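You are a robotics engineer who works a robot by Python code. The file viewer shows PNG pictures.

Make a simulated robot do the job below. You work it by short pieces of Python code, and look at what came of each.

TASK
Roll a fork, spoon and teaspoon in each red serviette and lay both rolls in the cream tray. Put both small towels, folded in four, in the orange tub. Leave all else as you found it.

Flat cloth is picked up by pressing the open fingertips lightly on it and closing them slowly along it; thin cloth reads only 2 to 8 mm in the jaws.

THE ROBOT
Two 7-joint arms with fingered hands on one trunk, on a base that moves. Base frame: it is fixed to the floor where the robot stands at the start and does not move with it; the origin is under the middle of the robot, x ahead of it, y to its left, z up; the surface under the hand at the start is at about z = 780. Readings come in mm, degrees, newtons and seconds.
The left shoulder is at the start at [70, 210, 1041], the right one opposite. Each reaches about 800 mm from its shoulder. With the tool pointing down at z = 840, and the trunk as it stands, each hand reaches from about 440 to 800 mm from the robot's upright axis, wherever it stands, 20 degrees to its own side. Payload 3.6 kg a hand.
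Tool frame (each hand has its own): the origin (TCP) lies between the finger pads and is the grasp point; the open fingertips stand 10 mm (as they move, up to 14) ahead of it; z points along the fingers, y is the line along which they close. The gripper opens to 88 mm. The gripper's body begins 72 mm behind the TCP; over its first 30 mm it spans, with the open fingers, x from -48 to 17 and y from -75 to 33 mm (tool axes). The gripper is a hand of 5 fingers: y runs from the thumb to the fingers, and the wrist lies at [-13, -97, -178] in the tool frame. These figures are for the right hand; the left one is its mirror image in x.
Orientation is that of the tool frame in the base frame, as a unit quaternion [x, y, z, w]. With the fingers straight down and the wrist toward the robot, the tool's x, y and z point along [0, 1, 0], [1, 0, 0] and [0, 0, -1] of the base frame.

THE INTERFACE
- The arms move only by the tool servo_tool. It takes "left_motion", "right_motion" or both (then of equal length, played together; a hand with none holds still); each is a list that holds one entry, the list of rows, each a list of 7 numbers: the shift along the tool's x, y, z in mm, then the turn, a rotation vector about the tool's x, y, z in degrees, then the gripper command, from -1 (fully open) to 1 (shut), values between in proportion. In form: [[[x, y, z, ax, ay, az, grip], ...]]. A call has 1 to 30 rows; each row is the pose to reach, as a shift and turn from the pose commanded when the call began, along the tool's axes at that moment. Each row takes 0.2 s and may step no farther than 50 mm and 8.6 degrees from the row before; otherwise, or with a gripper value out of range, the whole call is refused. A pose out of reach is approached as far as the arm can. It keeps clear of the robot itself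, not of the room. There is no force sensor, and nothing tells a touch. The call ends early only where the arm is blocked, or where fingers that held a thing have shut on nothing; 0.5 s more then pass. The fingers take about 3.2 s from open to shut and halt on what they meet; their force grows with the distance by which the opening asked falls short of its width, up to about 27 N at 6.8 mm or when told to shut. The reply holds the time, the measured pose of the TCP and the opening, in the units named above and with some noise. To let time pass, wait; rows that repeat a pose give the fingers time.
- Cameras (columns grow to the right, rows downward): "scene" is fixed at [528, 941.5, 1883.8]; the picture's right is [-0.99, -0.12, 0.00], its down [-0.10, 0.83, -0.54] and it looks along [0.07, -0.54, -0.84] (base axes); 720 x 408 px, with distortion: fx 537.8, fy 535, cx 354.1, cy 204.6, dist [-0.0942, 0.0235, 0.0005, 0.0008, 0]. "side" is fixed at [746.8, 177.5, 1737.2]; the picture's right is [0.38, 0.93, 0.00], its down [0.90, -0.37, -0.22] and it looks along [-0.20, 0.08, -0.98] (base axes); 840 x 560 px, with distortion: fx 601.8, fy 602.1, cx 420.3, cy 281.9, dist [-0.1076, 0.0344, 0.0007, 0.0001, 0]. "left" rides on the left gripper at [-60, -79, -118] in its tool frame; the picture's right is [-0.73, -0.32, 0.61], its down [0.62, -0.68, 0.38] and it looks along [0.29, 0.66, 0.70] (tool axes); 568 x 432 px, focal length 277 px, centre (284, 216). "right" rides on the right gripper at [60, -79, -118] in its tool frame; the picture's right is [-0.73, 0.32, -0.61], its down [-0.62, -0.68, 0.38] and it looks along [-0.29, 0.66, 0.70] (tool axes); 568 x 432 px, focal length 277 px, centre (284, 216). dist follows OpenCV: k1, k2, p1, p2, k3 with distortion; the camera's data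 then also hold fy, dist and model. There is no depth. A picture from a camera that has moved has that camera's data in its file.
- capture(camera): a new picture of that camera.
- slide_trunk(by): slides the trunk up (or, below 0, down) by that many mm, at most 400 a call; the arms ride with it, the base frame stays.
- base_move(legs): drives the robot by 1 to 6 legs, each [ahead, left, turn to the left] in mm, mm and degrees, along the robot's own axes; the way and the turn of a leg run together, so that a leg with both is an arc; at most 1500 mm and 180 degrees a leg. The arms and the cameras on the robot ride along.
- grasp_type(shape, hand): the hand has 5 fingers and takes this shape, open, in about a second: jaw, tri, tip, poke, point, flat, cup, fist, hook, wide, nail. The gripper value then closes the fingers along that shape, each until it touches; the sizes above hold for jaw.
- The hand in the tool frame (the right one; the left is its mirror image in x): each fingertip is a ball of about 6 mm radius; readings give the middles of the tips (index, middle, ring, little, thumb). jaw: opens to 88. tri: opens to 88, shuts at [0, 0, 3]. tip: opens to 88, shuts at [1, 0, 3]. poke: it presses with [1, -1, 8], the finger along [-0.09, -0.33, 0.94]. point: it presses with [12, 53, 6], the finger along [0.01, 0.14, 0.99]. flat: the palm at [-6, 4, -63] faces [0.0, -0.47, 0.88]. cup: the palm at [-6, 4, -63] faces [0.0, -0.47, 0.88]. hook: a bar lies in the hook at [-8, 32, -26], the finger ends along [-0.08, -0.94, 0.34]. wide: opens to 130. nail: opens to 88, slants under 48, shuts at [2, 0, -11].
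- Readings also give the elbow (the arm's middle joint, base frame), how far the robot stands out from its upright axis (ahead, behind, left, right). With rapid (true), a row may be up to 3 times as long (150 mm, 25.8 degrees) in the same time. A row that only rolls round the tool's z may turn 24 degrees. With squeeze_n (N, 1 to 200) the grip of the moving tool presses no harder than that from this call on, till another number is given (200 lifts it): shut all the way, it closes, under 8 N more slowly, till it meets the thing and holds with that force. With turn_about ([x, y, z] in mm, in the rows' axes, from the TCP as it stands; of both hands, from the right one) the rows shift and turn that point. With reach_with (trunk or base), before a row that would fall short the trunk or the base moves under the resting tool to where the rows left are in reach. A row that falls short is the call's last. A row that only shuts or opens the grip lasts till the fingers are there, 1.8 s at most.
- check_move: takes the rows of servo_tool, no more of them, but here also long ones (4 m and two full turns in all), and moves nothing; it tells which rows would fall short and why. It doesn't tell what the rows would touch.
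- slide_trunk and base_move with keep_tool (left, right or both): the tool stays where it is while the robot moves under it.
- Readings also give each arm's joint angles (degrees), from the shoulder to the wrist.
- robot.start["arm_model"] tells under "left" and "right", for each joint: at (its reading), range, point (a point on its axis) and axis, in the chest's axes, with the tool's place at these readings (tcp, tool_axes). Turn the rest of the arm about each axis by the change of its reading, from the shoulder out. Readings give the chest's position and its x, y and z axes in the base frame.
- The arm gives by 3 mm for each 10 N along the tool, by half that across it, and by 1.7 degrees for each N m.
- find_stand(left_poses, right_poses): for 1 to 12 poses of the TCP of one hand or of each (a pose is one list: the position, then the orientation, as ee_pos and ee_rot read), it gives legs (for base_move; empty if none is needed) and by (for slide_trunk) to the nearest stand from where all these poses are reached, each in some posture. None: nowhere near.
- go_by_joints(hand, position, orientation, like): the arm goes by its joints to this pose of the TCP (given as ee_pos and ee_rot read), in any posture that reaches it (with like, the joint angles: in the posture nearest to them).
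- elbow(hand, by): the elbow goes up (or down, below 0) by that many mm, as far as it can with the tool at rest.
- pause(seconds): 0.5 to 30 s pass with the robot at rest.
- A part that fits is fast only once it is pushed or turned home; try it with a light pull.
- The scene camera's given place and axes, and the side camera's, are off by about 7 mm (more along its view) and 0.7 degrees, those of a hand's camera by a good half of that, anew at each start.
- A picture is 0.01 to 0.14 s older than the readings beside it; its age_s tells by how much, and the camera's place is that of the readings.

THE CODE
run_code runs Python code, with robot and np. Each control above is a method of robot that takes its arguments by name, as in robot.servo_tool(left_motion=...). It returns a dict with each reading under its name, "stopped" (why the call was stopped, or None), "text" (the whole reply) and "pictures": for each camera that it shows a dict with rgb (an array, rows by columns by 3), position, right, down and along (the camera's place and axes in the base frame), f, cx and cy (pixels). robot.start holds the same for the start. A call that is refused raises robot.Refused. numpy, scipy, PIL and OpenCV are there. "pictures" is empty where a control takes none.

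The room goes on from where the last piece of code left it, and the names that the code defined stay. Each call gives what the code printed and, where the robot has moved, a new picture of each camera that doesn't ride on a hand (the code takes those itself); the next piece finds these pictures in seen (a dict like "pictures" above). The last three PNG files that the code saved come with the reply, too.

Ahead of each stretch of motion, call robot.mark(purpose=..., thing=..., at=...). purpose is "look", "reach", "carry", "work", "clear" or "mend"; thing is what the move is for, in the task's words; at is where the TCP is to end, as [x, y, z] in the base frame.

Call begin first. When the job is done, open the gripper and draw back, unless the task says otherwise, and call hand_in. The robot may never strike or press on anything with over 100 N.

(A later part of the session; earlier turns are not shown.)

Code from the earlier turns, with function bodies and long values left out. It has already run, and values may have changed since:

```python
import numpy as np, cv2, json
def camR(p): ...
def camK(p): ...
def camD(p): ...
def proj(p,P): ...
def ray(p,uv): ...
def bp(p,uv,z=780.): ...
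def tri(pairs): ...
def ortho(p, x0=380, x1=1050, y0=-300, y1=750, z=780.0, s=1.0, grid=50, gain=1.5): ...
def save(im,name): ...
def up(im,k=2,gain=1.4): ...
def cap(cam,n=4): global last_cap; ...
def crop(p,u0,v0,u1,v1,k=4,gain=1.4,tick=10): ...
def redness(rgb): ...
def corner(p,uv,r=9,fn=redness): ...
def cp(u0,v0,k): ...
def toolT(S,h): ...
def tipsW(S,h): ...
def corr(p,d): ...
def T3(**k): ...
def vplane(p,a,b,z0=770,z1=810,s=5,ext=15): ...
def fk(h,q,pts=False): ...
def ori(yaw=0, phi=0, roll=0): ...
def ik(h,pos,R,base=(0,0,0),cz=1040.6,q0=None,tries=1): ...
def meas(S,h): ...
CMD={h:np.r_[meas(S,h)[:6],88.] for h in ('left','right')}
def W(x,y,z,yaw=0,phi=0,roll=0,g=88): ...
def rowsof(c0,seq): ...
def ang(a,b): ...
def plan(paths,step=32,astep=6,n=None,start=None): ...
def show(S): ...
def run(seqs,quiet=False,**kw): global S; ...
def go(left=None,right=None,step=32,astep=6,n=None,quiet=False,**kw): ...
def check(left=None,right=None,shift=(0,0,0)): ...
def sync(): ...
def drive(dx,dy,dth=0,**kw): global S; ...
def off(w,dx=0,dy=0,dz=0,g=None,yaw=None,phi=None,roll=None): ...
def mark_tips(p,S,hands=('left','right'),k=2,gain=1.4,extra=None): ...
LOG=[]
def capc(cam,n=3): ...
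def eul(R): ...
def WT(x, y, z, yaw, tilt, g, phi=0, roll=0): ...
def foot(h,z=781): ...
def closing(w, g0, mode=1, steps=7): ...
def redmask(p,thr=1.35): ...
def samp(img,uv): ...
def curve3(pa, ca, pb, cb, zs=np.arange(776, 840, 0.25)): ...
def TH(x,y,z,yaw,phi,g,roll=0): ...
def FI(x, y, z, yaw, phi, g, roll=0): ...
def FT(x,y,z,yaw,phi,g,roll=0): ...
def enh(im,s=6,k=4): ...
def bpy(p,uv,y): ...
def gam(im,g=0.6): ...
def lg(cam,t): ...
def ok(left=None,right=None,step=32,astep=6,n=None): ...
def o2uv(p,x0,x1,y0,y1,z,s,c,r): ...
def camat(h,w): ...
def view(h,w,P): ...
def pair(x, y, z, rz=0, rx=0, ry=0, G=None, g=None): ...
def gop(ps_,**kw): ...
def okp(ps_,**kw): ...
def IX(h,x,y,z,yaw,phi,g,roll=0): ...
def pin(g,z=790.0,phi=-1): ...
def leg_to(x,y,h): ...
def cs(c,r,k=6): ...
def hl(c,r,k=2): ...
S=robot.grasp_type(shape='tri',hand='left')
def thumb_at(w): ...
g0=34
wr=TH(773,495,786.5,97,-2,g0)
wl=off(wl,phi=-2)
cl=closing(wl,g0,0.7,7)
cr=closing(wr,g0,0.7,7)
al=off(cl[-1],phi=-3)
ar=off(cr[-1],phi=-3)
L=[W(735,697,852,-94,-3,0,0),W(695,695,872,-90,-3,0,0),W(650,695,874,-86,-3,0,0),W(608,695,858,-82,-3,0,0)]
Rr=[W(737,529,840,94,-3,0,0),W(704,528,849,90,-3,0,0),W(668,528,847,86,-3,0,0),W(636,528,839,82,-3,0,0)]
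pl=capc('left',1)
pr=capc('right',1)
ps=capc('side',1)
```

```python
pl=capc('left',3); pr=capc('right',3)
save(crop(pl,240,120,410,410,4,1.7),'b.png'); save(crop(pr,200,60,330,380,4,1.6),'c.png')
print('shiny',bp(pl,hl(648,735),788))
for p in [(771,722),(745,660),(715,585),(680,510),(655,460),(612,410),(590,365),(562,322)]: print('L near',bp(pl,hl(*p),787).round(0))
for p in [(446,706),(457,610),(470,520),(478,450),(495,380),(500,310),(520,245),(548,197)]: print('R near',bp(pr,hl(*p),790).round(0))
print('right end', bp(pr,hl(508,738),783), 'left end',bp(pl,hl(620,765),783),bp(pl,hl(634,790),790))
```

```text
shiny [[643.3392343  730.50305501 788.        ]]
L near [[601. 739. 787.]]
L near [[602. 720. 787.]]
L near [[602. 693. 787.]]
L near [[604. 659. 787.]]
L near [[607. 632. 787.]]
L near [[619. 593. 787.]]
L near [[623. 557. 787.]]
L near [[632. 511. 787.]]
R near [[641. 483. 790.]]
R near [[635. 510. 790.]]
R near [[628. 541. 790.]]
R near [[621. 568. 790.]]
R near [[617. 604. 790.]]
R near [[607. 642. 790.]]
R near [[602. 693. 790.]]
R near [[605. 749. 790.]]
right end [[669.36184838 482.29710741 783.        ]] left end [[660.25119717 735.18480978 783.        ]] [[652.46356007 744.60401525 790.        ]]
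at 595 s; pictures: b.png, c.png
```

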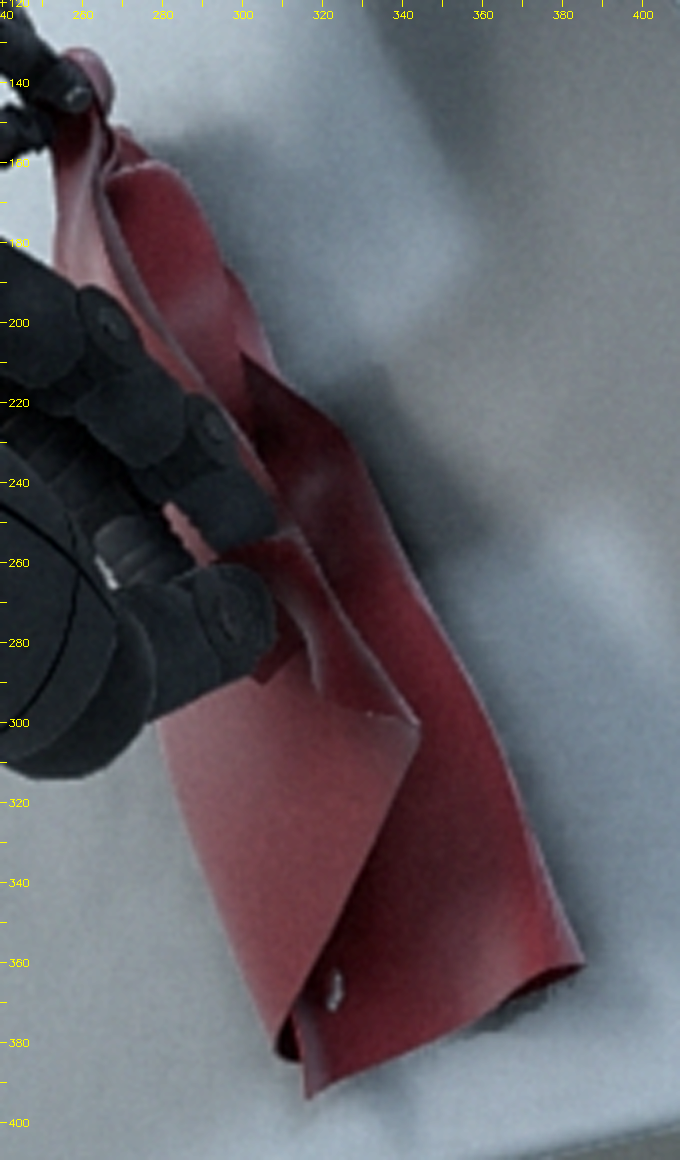

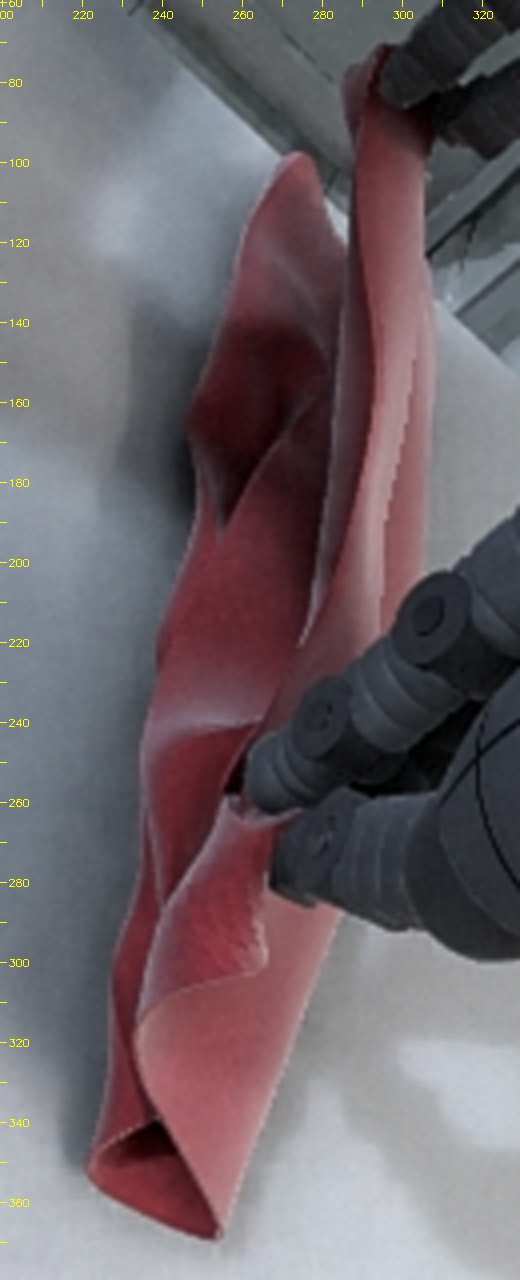

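```python
L=[W(574,695,838,-80,-3,-5,0),W(551,695,816,-78,-3,-12,0),W(542,695,801,-78,-3,-16,0)]
Rr=[W(604,528,829,80,-3,5,0),W(580,528,814,78,-3,12,0),W(569,528,801,78,-3,16,0)]
try:
    if ok(left=L,right=Rr,step=8): go(left=L,right=Rr,step=8,squeeze_n=8)
except Exception as e: print(e)
pl=capc('left',2); pr=capc('right',2); ps=capc('side',1)
save(ortho(ps,480,830,440,790,790,3,50,1.3),'a.png');save(up(pl['rgb'],2,1.5),'b.png'); save(up(pr['rgb'],2,1.5),'c.png')
```

```text
left: [542.3, 694.4, 801.3, -78.1, -3.3, -16.1, 6.8] err [0.3, -0.6, 0.3, -0.1, -0.3, -0.1] j [92, 56, -106, 117, 118, -44, -28]
 right: [569.1, 527.3, 801.5, 78.2, -3.2, 15.9, 0.0] err [0.1, -0.7, 0.5, 0.2, -0.2, -0.1] j [93, 48, -106, 110, 121, -44, -29]
 t 598.2 base [141.6, 605.3, -0.2] chest z 1036.5 stopped: None
at 598 s; pictures: scene, side, a.png, b.png, c.png
```

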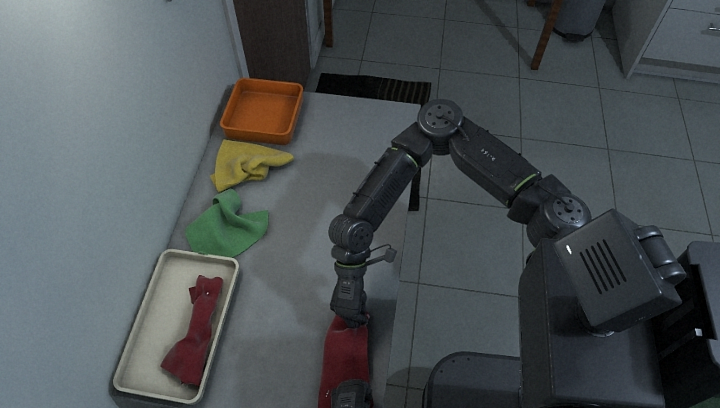

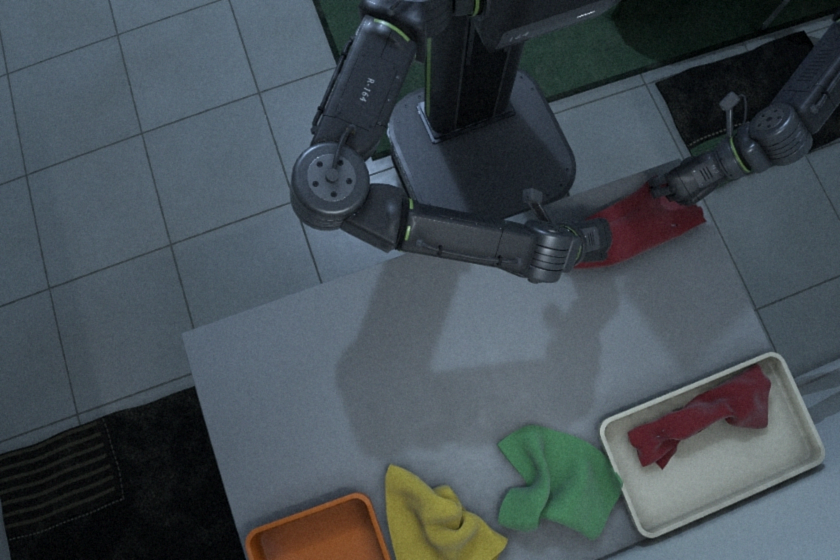

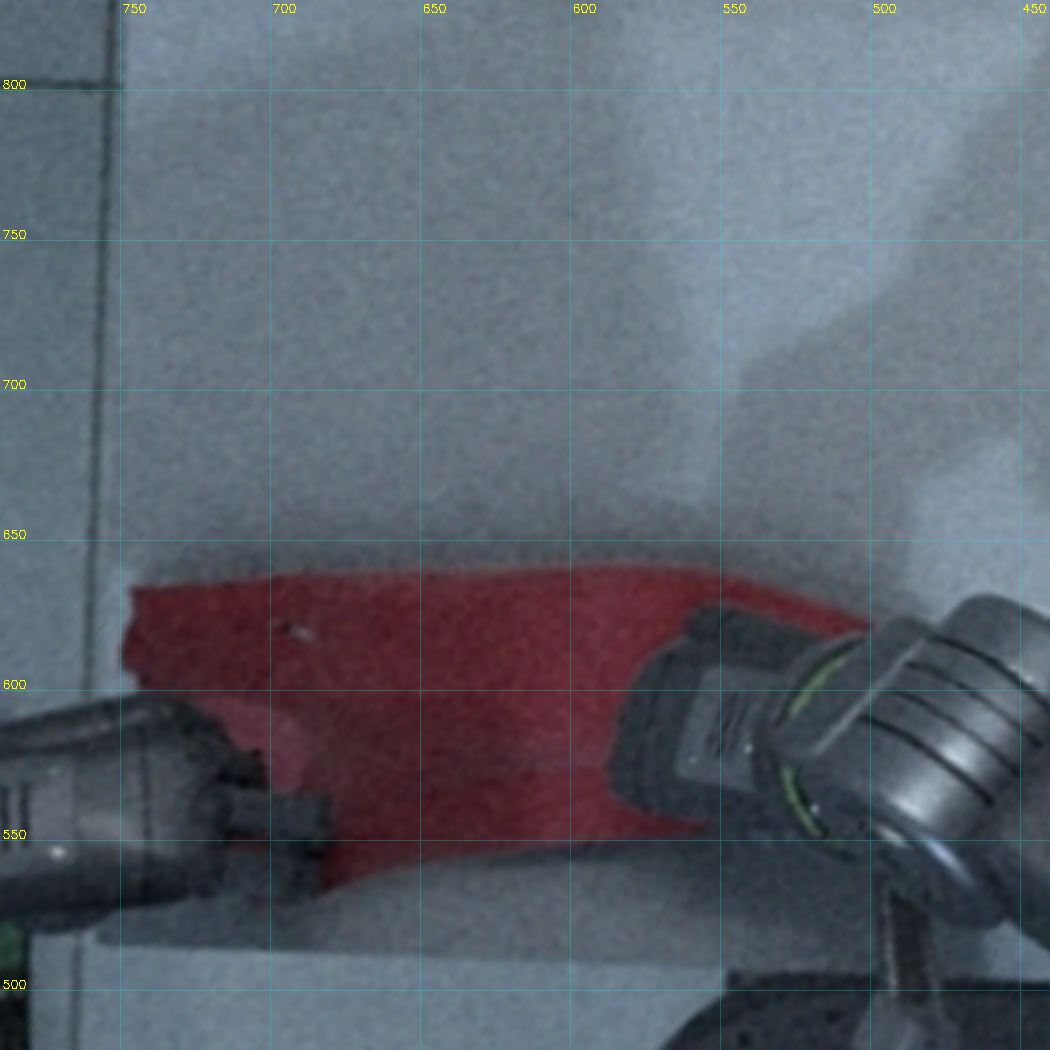

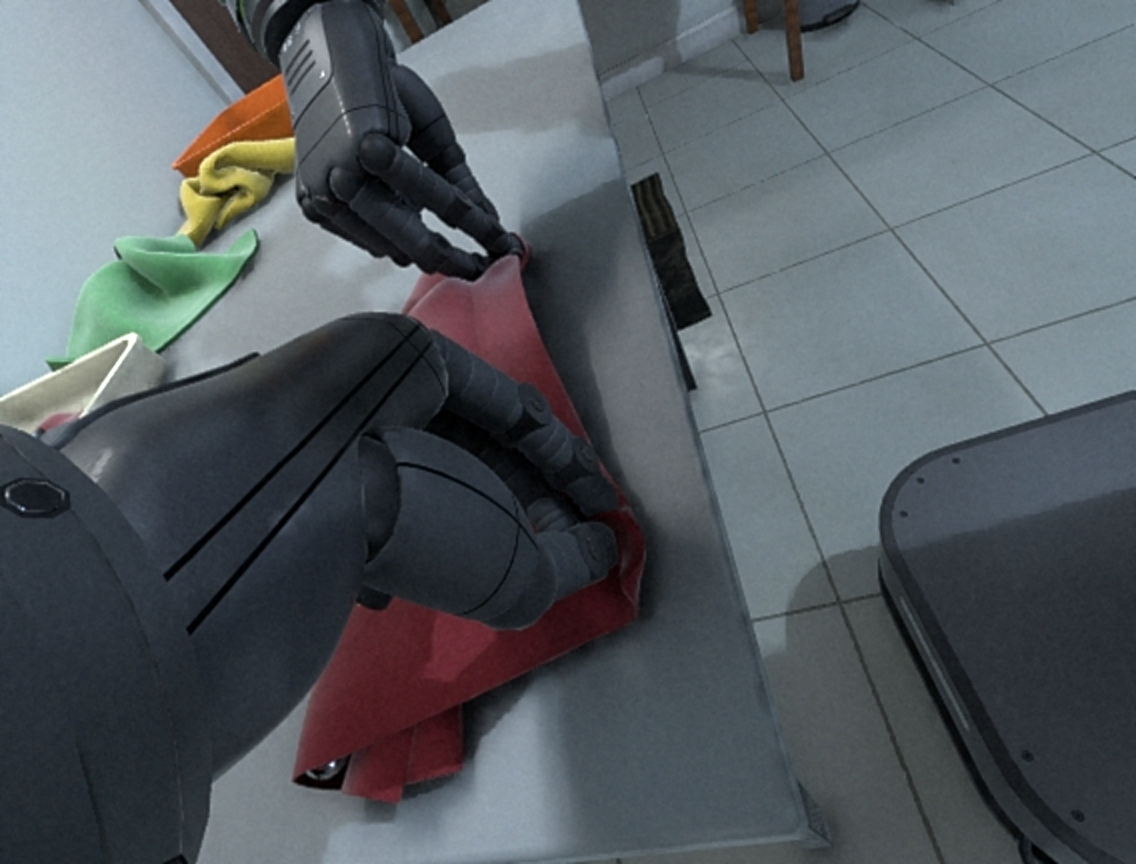

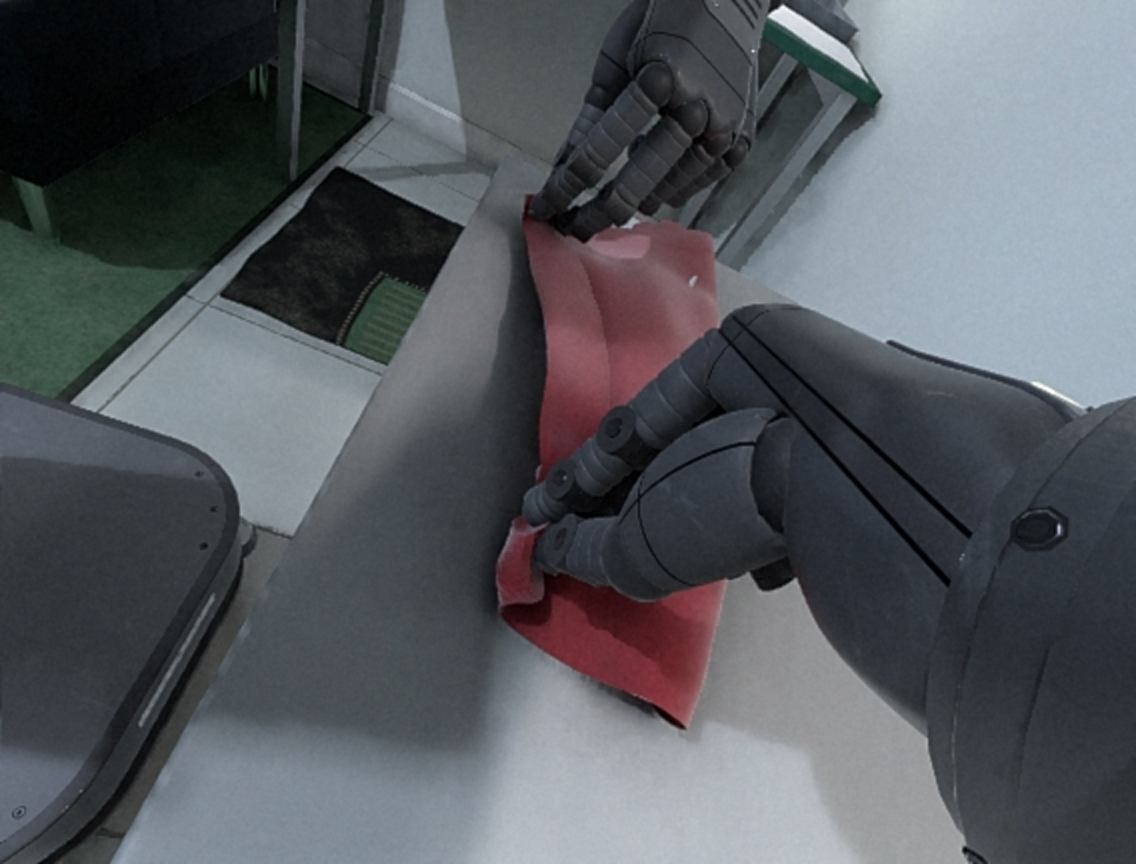

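```python
robot.mark(purpose='clear',thing='far flap',at=[590,545,860])
wl=CMD['left'].copy(); wr=CMD['right'].copy()
def opn(w,g,dz=0,dx=0,mode=0.6):
    u=np.array([np.cos(np.radians(w[3])),np.sin(np.radians(w[3]))])*mode
    return off(w,dx=dx-u[0]*g/2,dy=-u[1]*g/2,dz=dz,g=g)
L=[opn(wl,10),opn(wl,18,0,-2),opn(wl,26,1,-5),opn(wl,32,5,-8),opn(wl,34,16,-9),opn(wl,34,34,-6)]
Rr=[opn(wr,10),opn(wr,18,0,-2),opn(wr,26,1,-5),opn(wr,32,5,-8),opn(wr,34,16,-9),opn(wr,34,34,-6)]
run({'left':np.array(L),'right':np.array(Rr)})
go(left=[W(560,722,868,-55,-3,-22,44)],right=[W(572,525,868,55,-3,8,44)],step=14)
pl=capc('left',2); pr=capc('right',2); ps=capc('side',2)
save(ortho(ps,480,720,440,790,790,3,50,1.5),'a.png');save(up(pl['rgb'],2,1.5),'b.png'); save(up(pr['rgb'],2,1.5),'c.png')
```

```text
left: [534.2, 704.9, 835.1, -77.9, -3.2, -15.9, 33.3] err [0.3, -0.1, 0.1, 0.1, -0.2, 0.1] j [96, 59, -105, 120, 120, -48, -27]
 right: [560.6, 517.6, 835.4, 78.1, -3.1, 15.9, 33.3] err [-0.3, -0.4, 0.4, 0.1, -0.1, -0.1] j [98, 51, -106, 113, 123, -47, -28]
 t 600.1 base [141.6, 605.3, -0.2] chest z 1037.2 stopped: None
 left: [560.6, 721.3, 867.8, -54.9, -2.9, -22.1, 43.4] err [0.6, -0.7, -0.2, 0.1, 0.1, -0.1] j [102, 65, -106, 122, 115, -43, -3]
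 right: [573.0, 523.9, 868.6, 54.7, -3.2, 8.1, 42.8] err [1.0, -1.1, 0.6, -0.3, -0.2, 0.1] j [115, 52, -117, 126, 92, -35, 21]
 t 601.6 base [141.6, 605.3, -0.2] chest z 1035.9 stopped: None
at 602 s; pictures: scene, side, a.png, b.png, c.png
```

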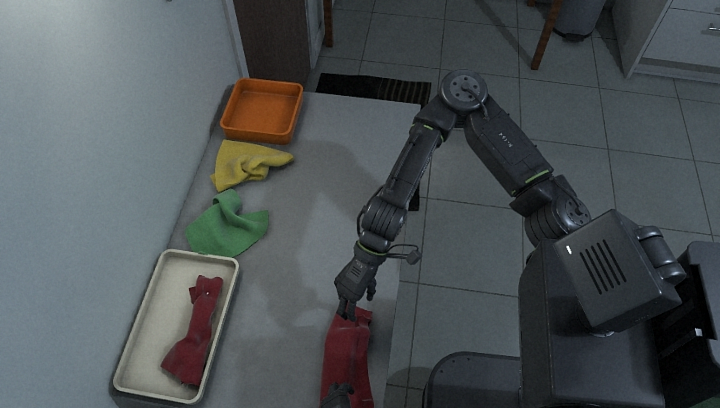

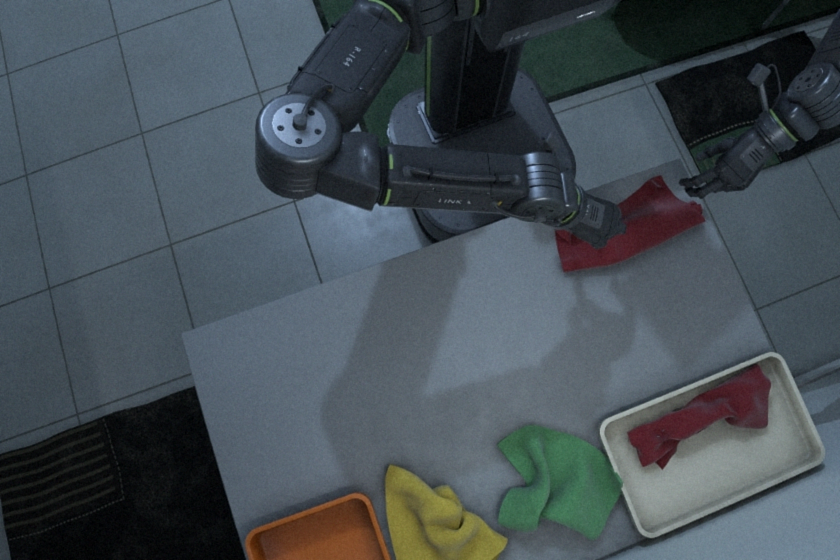

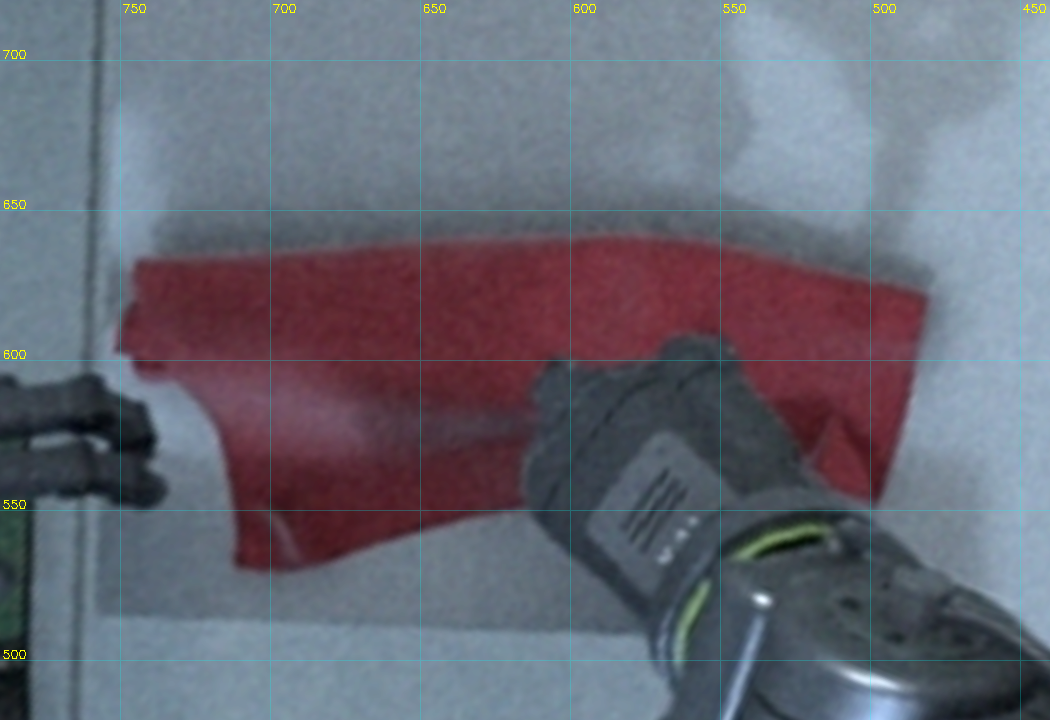

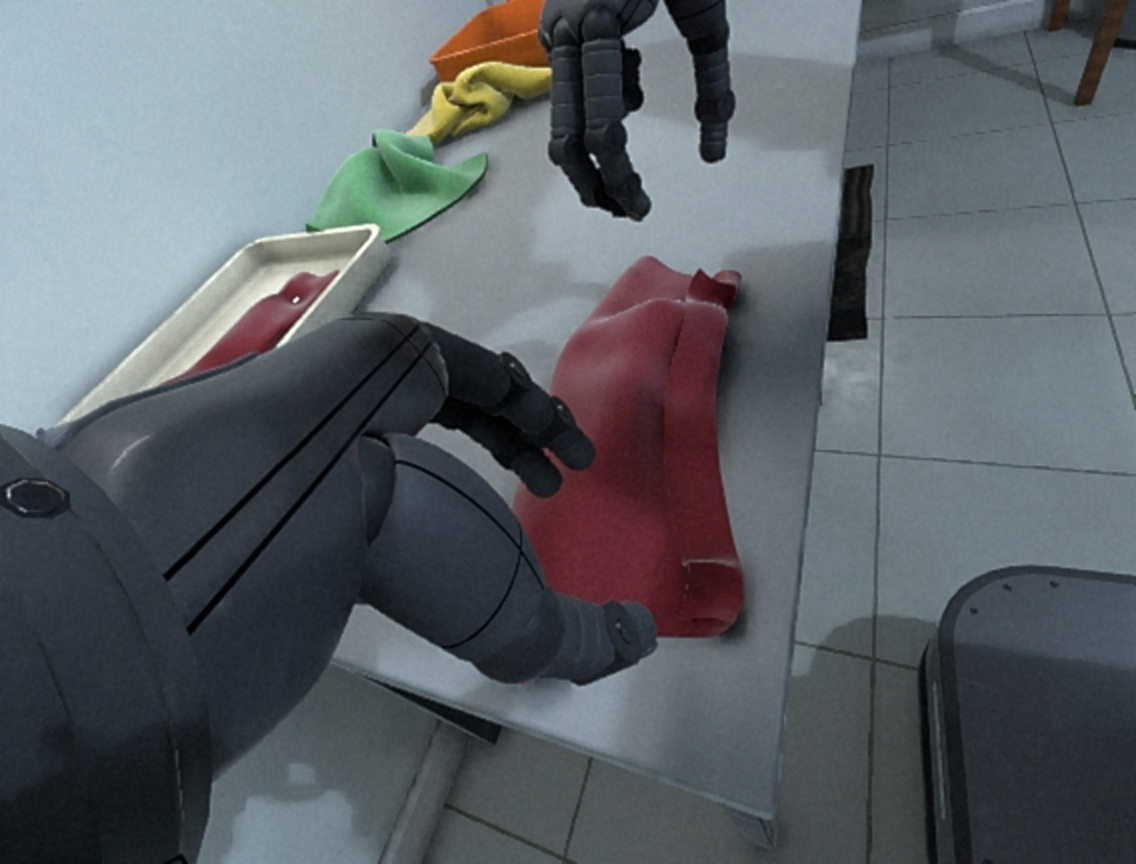

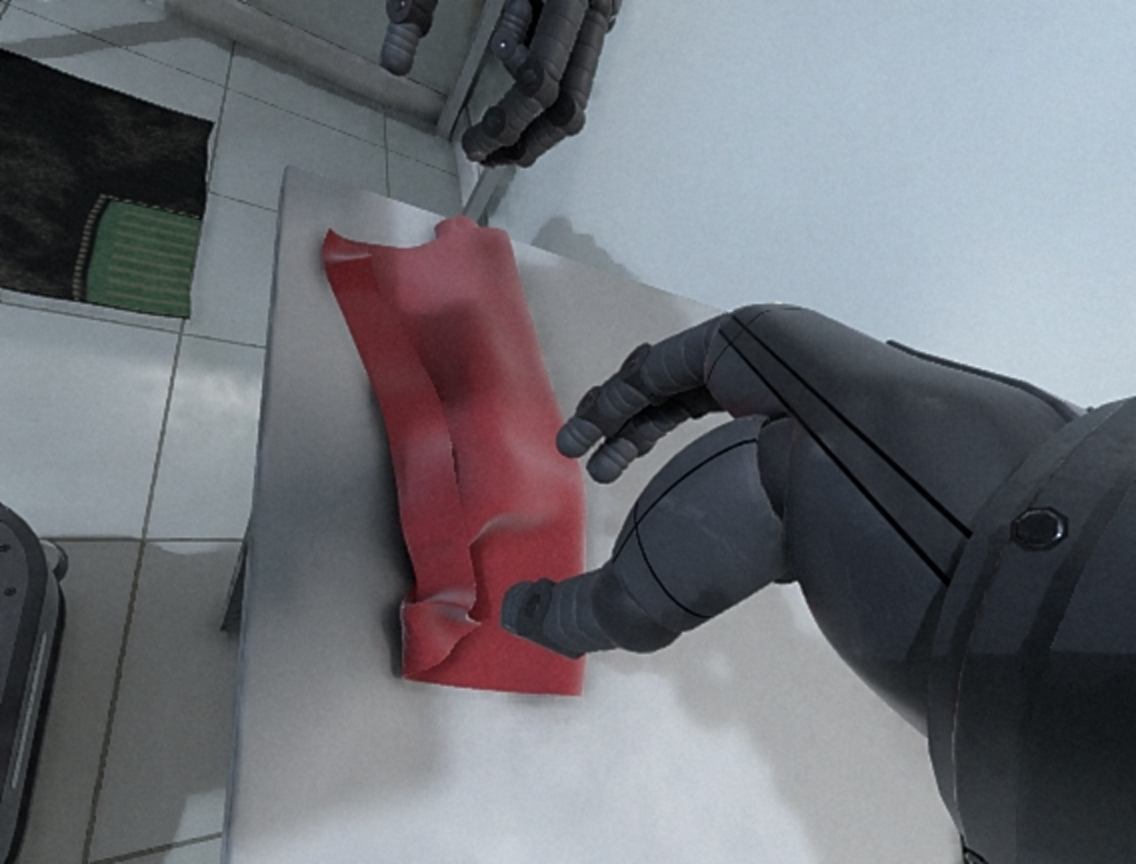

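```python
robot.mark(purpose='reach',thing='second roll',at=[621,615,791])
gr=W(621.5,615,791.3,-2,-2,0,50); gl=W(620,709,794.0,-10,-3,-31,48)
L=[W(600,722,850,-25,-3,-30,48),off(gl,dz=26)]; Rr=[W(605,590,850,15,-2,2,50),off(gr,dz=29)]
if ok(left=L+[gl],right=Rr+[gr],step=20):
    go(left=L,right=Rr,step=20)
print(tipsW(S,'left').round(1)[[0,1,4]]); print(tipsW(S,'right').round(1)[[0,1,4]])
pl=capc('left',2); pr=capc('right',2); ps=capc('side',2)
save(ortho(ps,480,720,440,790,790,3,50,1.5),'a.png');save(up(pl['rgb'],2,1.5),'b.png'); save(up(pr['rgb'],2,1.5),'c.png')
```

```text
left: [620.0, 709.1, 819.8, -10.0, -3.2, -30.9, 46.4] err [0.0, 0.1, -0.2, 0.0, -0.2, 0.1] j [95, 63, -111, 127, 48, -33, 88]
 right: [621.6, 614.5, 821.2, -1.9, -2.3, 0.0, 49.6] err [0.1, -0.5, 0.9, 0.1, -0.3, 0.0] j [112, 12, -118, 115, 59, -72, 114]
 t 604.5 base [141.6, 605.3, -0.2] chest z 1036.5 stopped: None
[[647.5 697.1 822. ]
 [649.4 709.4 815.4]
 [590.1 711.7 817.1]]
[[653.1 621.2 819.2]
 [652.1 606.4 819. ]
 [590.  615.1 816.9]]
at 604 s; pictures: scene, side, a.png, b.png, c.png
```

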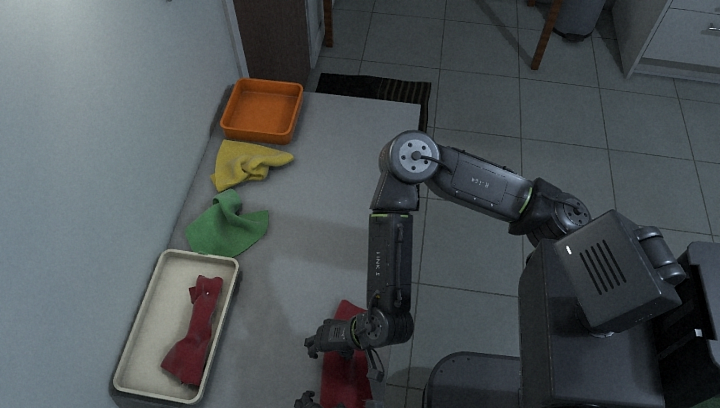

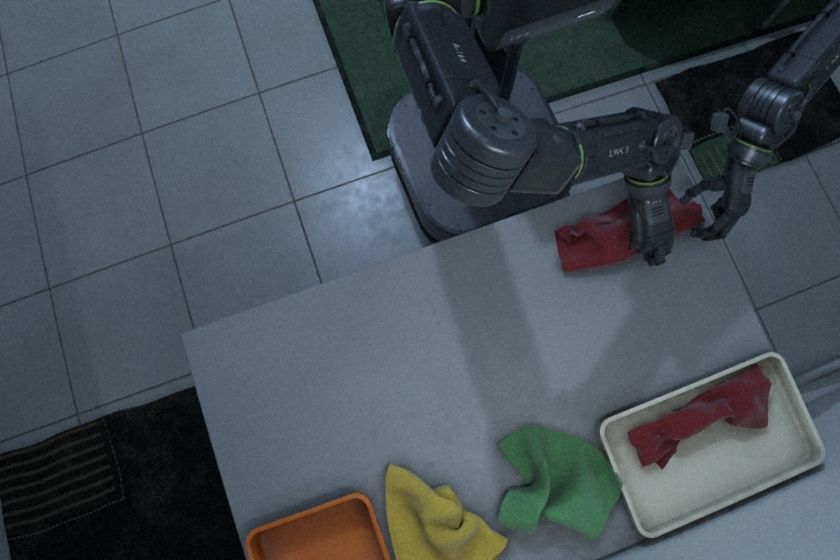

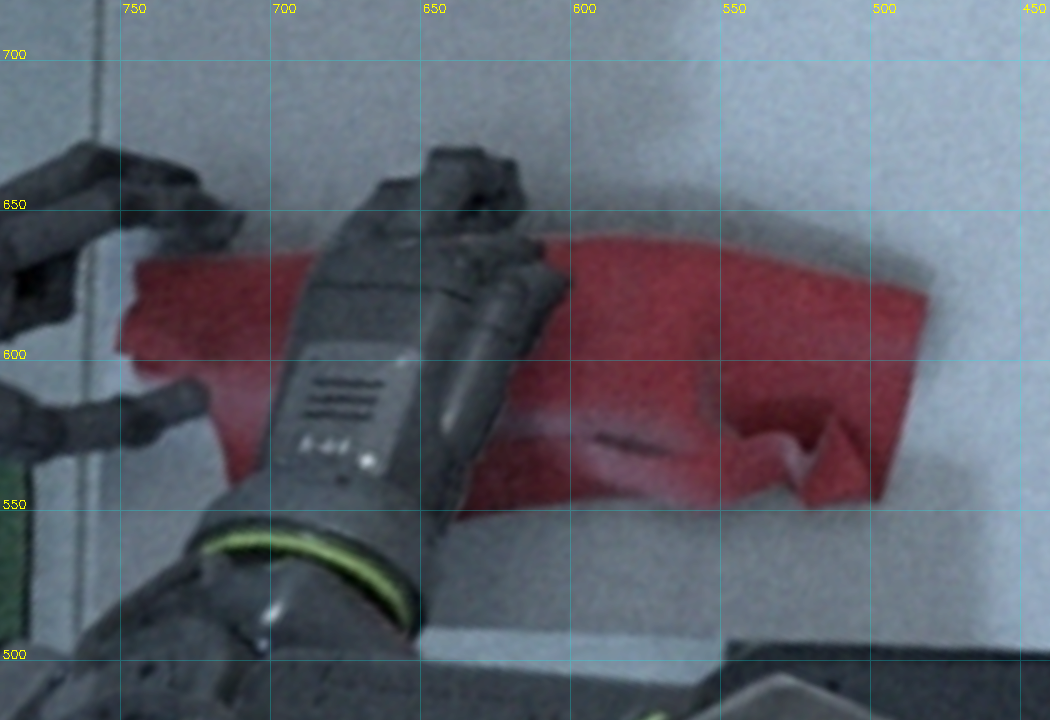

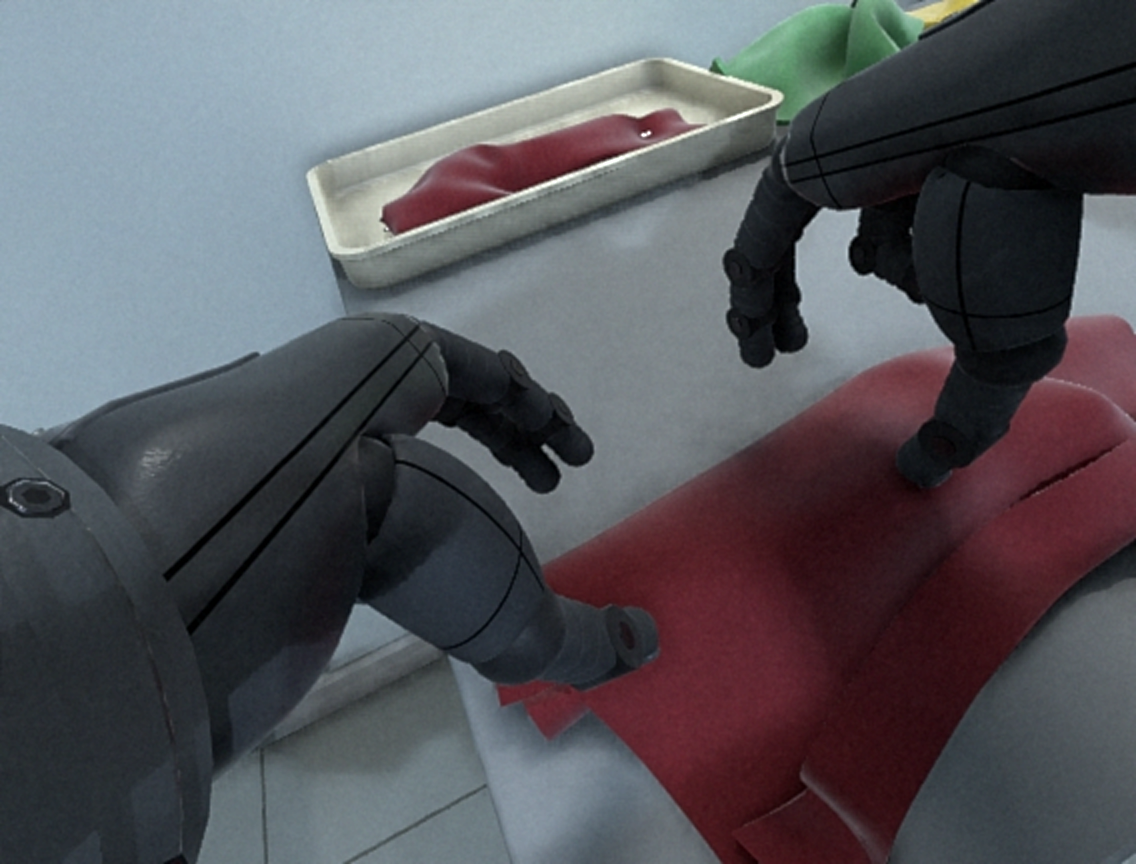

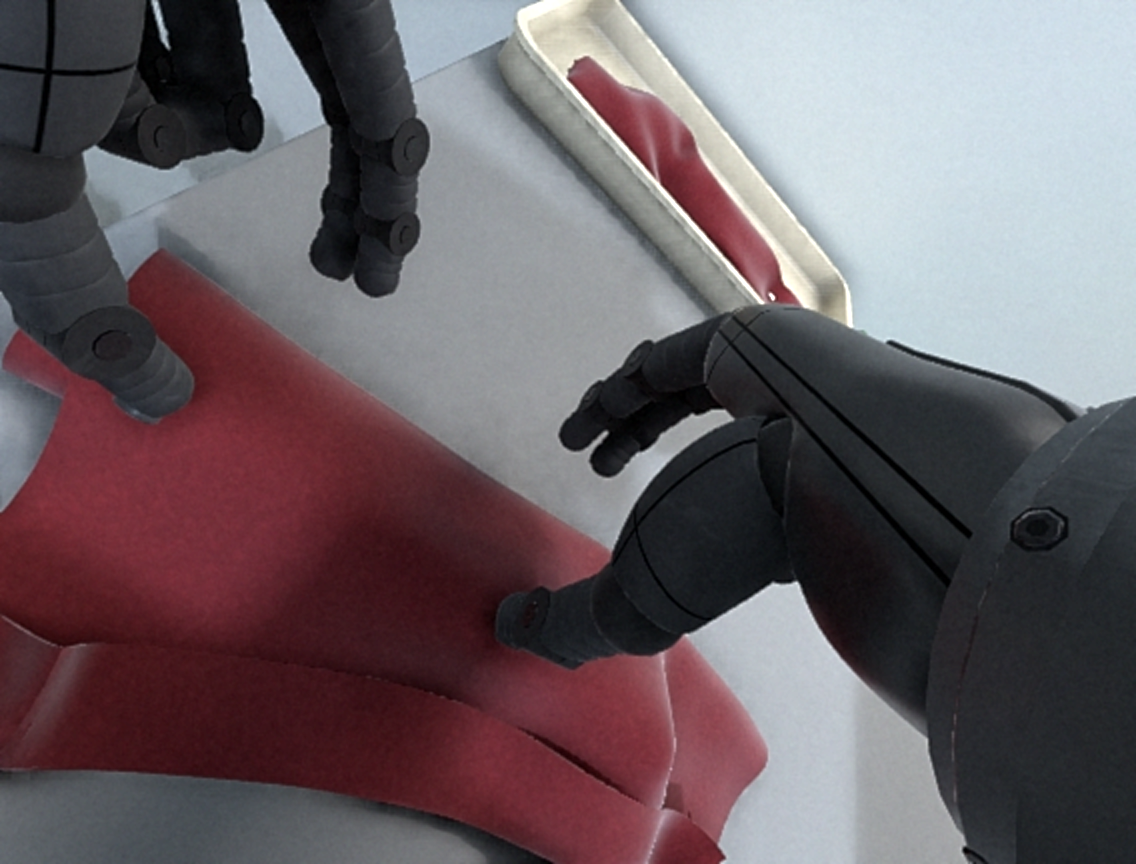

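```python
curve3(pr,[hl(*p) for p in [(663,660),(668,700),(675,745),(670,780),(662,812)]],pl,[hl(*p) for p in [(1040,377),(1070,384),(1095,393),(1115,408),(1135,428)]])
lp=[q for q in LOG if q['cam']=='left' and abs(q['t']-601.6)<.2][-1]; rp=[q for q in LOG if q['cam']=='right' and abs(q['t']-601.6)<.2][-1]
curve3(rp,[hl(*p) for p in [(470,545),(485,527),(505,515),(530,520)]],lp,[hl(*p) for p in [(580,325),(610,315),(650,299),(690,301),(727,308)]])
save(crop(lp,230,110,390,330,5,1.7),'a.png'); save(crop(rp,150,100,310,360,4,1.6),'b.png')
save(ortho(pl,520,670,480,760,795,4,50,2.0),'c.png')
```

```text
(331.25, 329.75) [591.1 586.1 839.8] 11.6 835.0 839.75
(333.75, 349.75) [597.5 555.2 811.8] 0.5 808.75 815.75
(337.25, 372.25) [589.2 544.3 806.5] 0.0 802.75 810.0
(334.75, 389.75) [580.8 541.  803.2] 0.0 800.25 806.0
(330.75, 405.75) [574.8 532.5 793.5] 0.0 790.5 796.25
(234.75, 272.25) [573.8 540.6 802.8] 0.1 801.75 803.75
(242.25, 263.25) [578.7 545.8 807.8] 0.0 806.75 808.5
(252.25, 257.25) [586.2 549.2 811.5] 0.1 810.75 812.5
(264.75, 259.75) [599.7 548.7 807.2] 0.1 806.0 808.5
at 604 s; pictures: a.png, b.png, c.png
```

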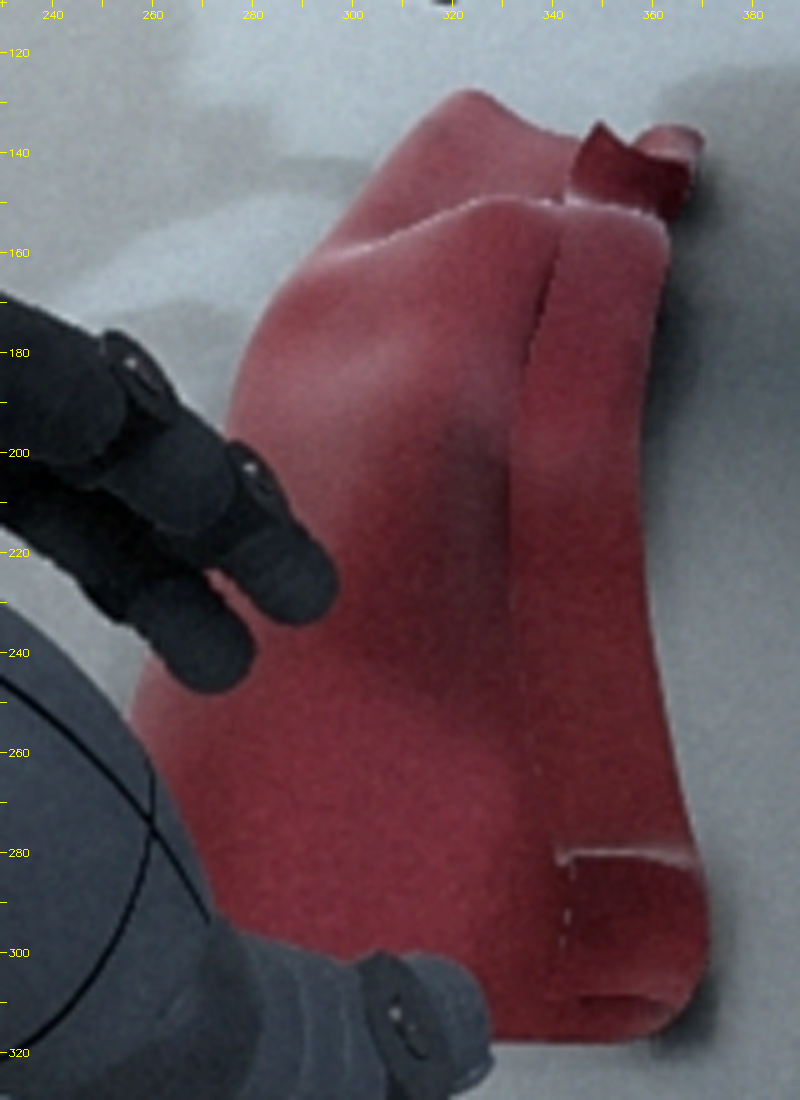

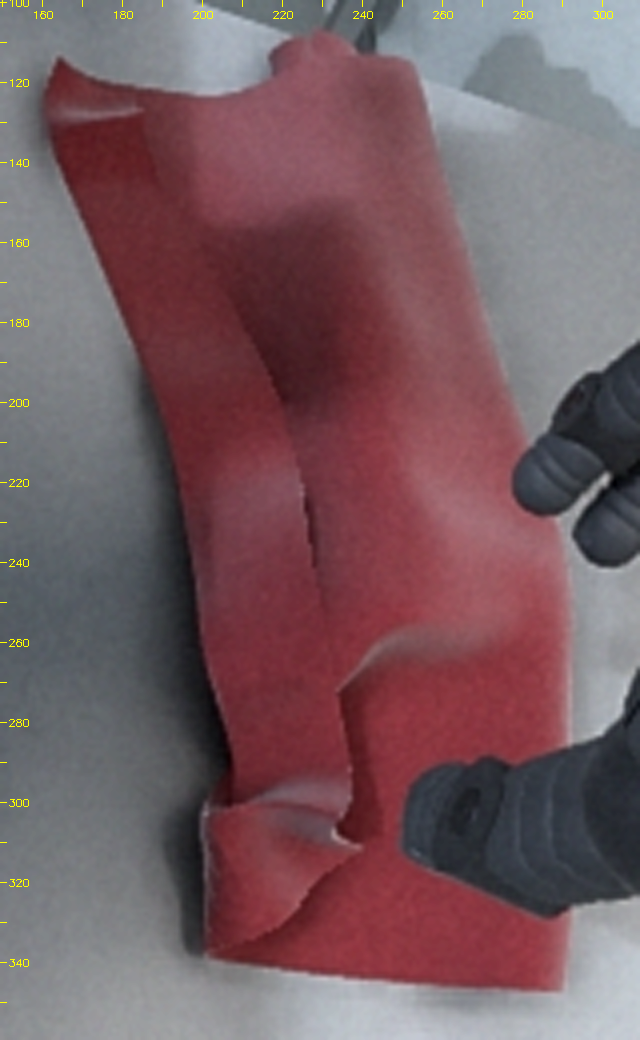

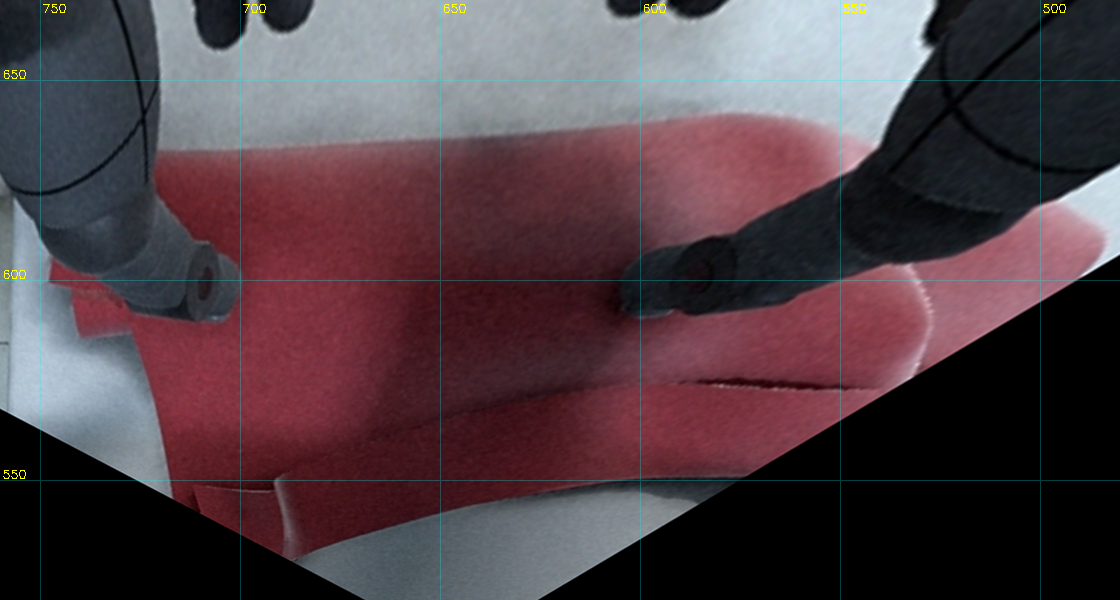

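```python
gr=W(618,617,791.0,-2,-1,0,58); gl=W(618,710,794.0,-10,-3,-31,52)
go(left=[off(gl,dz=14),gl],right=[off(gr,dz=16),gr],step=6)
print(tipsW(S,'left').round(1)[[0,1,4]]); print(tipsW(S,'right').round(1)[[0,1,4]])
pl0=capc('left',1)
N=10
cl=[off(gl,g=52*(1-k/N),dx=3*k/N) for k in range(1,N+1)]; cr=[off(gr,g=58*(1-k/N),dx=3*k/N,phi=-1-2*k/N) for k in range(1,N+1)]
run({'left':np.array(cl+[cl[-1]]*8),'right':np.array(cr+[cr[-1]]*8)},squeeze_n=7)
print(tipsW(S,'left').round(1)[[0,1,4]]); print(tipsW(S,'right').round(1)[[0,1,4]])
pl=capc('left',2); pr=capc('right',2); ps=capc('side',2)
save(ortho(ps,480,720,440,790,790,3,50,1.5),'a.png');save(up(pl['rgb'],2,1.5),'b.png'); save(up(pr['rgb'],2,1.5),'c.png')
```

```text
left: [618.3, 709.8, 794.0, -9.9, -3.0, -31.0, 51.3] err [0.3, -0.2, 0.0, 0.1, -0.0, 0.0] j [90, 62, -110, 126, 42, -32, 91]
 right: [618.2, 616.3, 791.9, -1.9, -1.2, -0.1, 58.0] err [0.2, -0.7, 0.9, 0.1, -0.2, -0.1] j [108, 11, -120, 114, 56, -71, 116]
 t 606.4 base [141.6, 605.3, -0.2] chest z 1036.5 stopped: None
[[648.3 698.  796.5]
 [650.7 709.7 789.5]
 [586.6 712.7 789.8]]
[[653.8 622.7 789.6]
 [652.4 608.  790.2]
 [582.  618.2 789.1]]
 left: [621.2, 709.2, 795.5, -10.0, -3.1, -31.0, 7.3] err [0.2, -0.8, 1.5, 0.0, -0.1, -0.0] j [90, 62, -111, 125, 41, -31, 91]
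 right: [620.4, 617.0, 792.0, -1.9, -3.0, 0.1, 2.6] err [-0.6, 0.0, 1.0, 0.1, 0.0, 0.1] j [107, 11, -120, 114, 54, -72, 117]
 t 610.9 base [141.6, 605.3, -0.2] chest z 1038.6 stopped: None
[[627.8 700.3 797.4]
 [630.3 714.3 790.8]
 [613.9 708.6 795.8]]
[[620.7 624.8 789.1]
 [621.8 608.8 789. ]
 [605.8 616.3 789.5]]
at 612 s; pictures: scene, side, a.png, b.png, c.png
```

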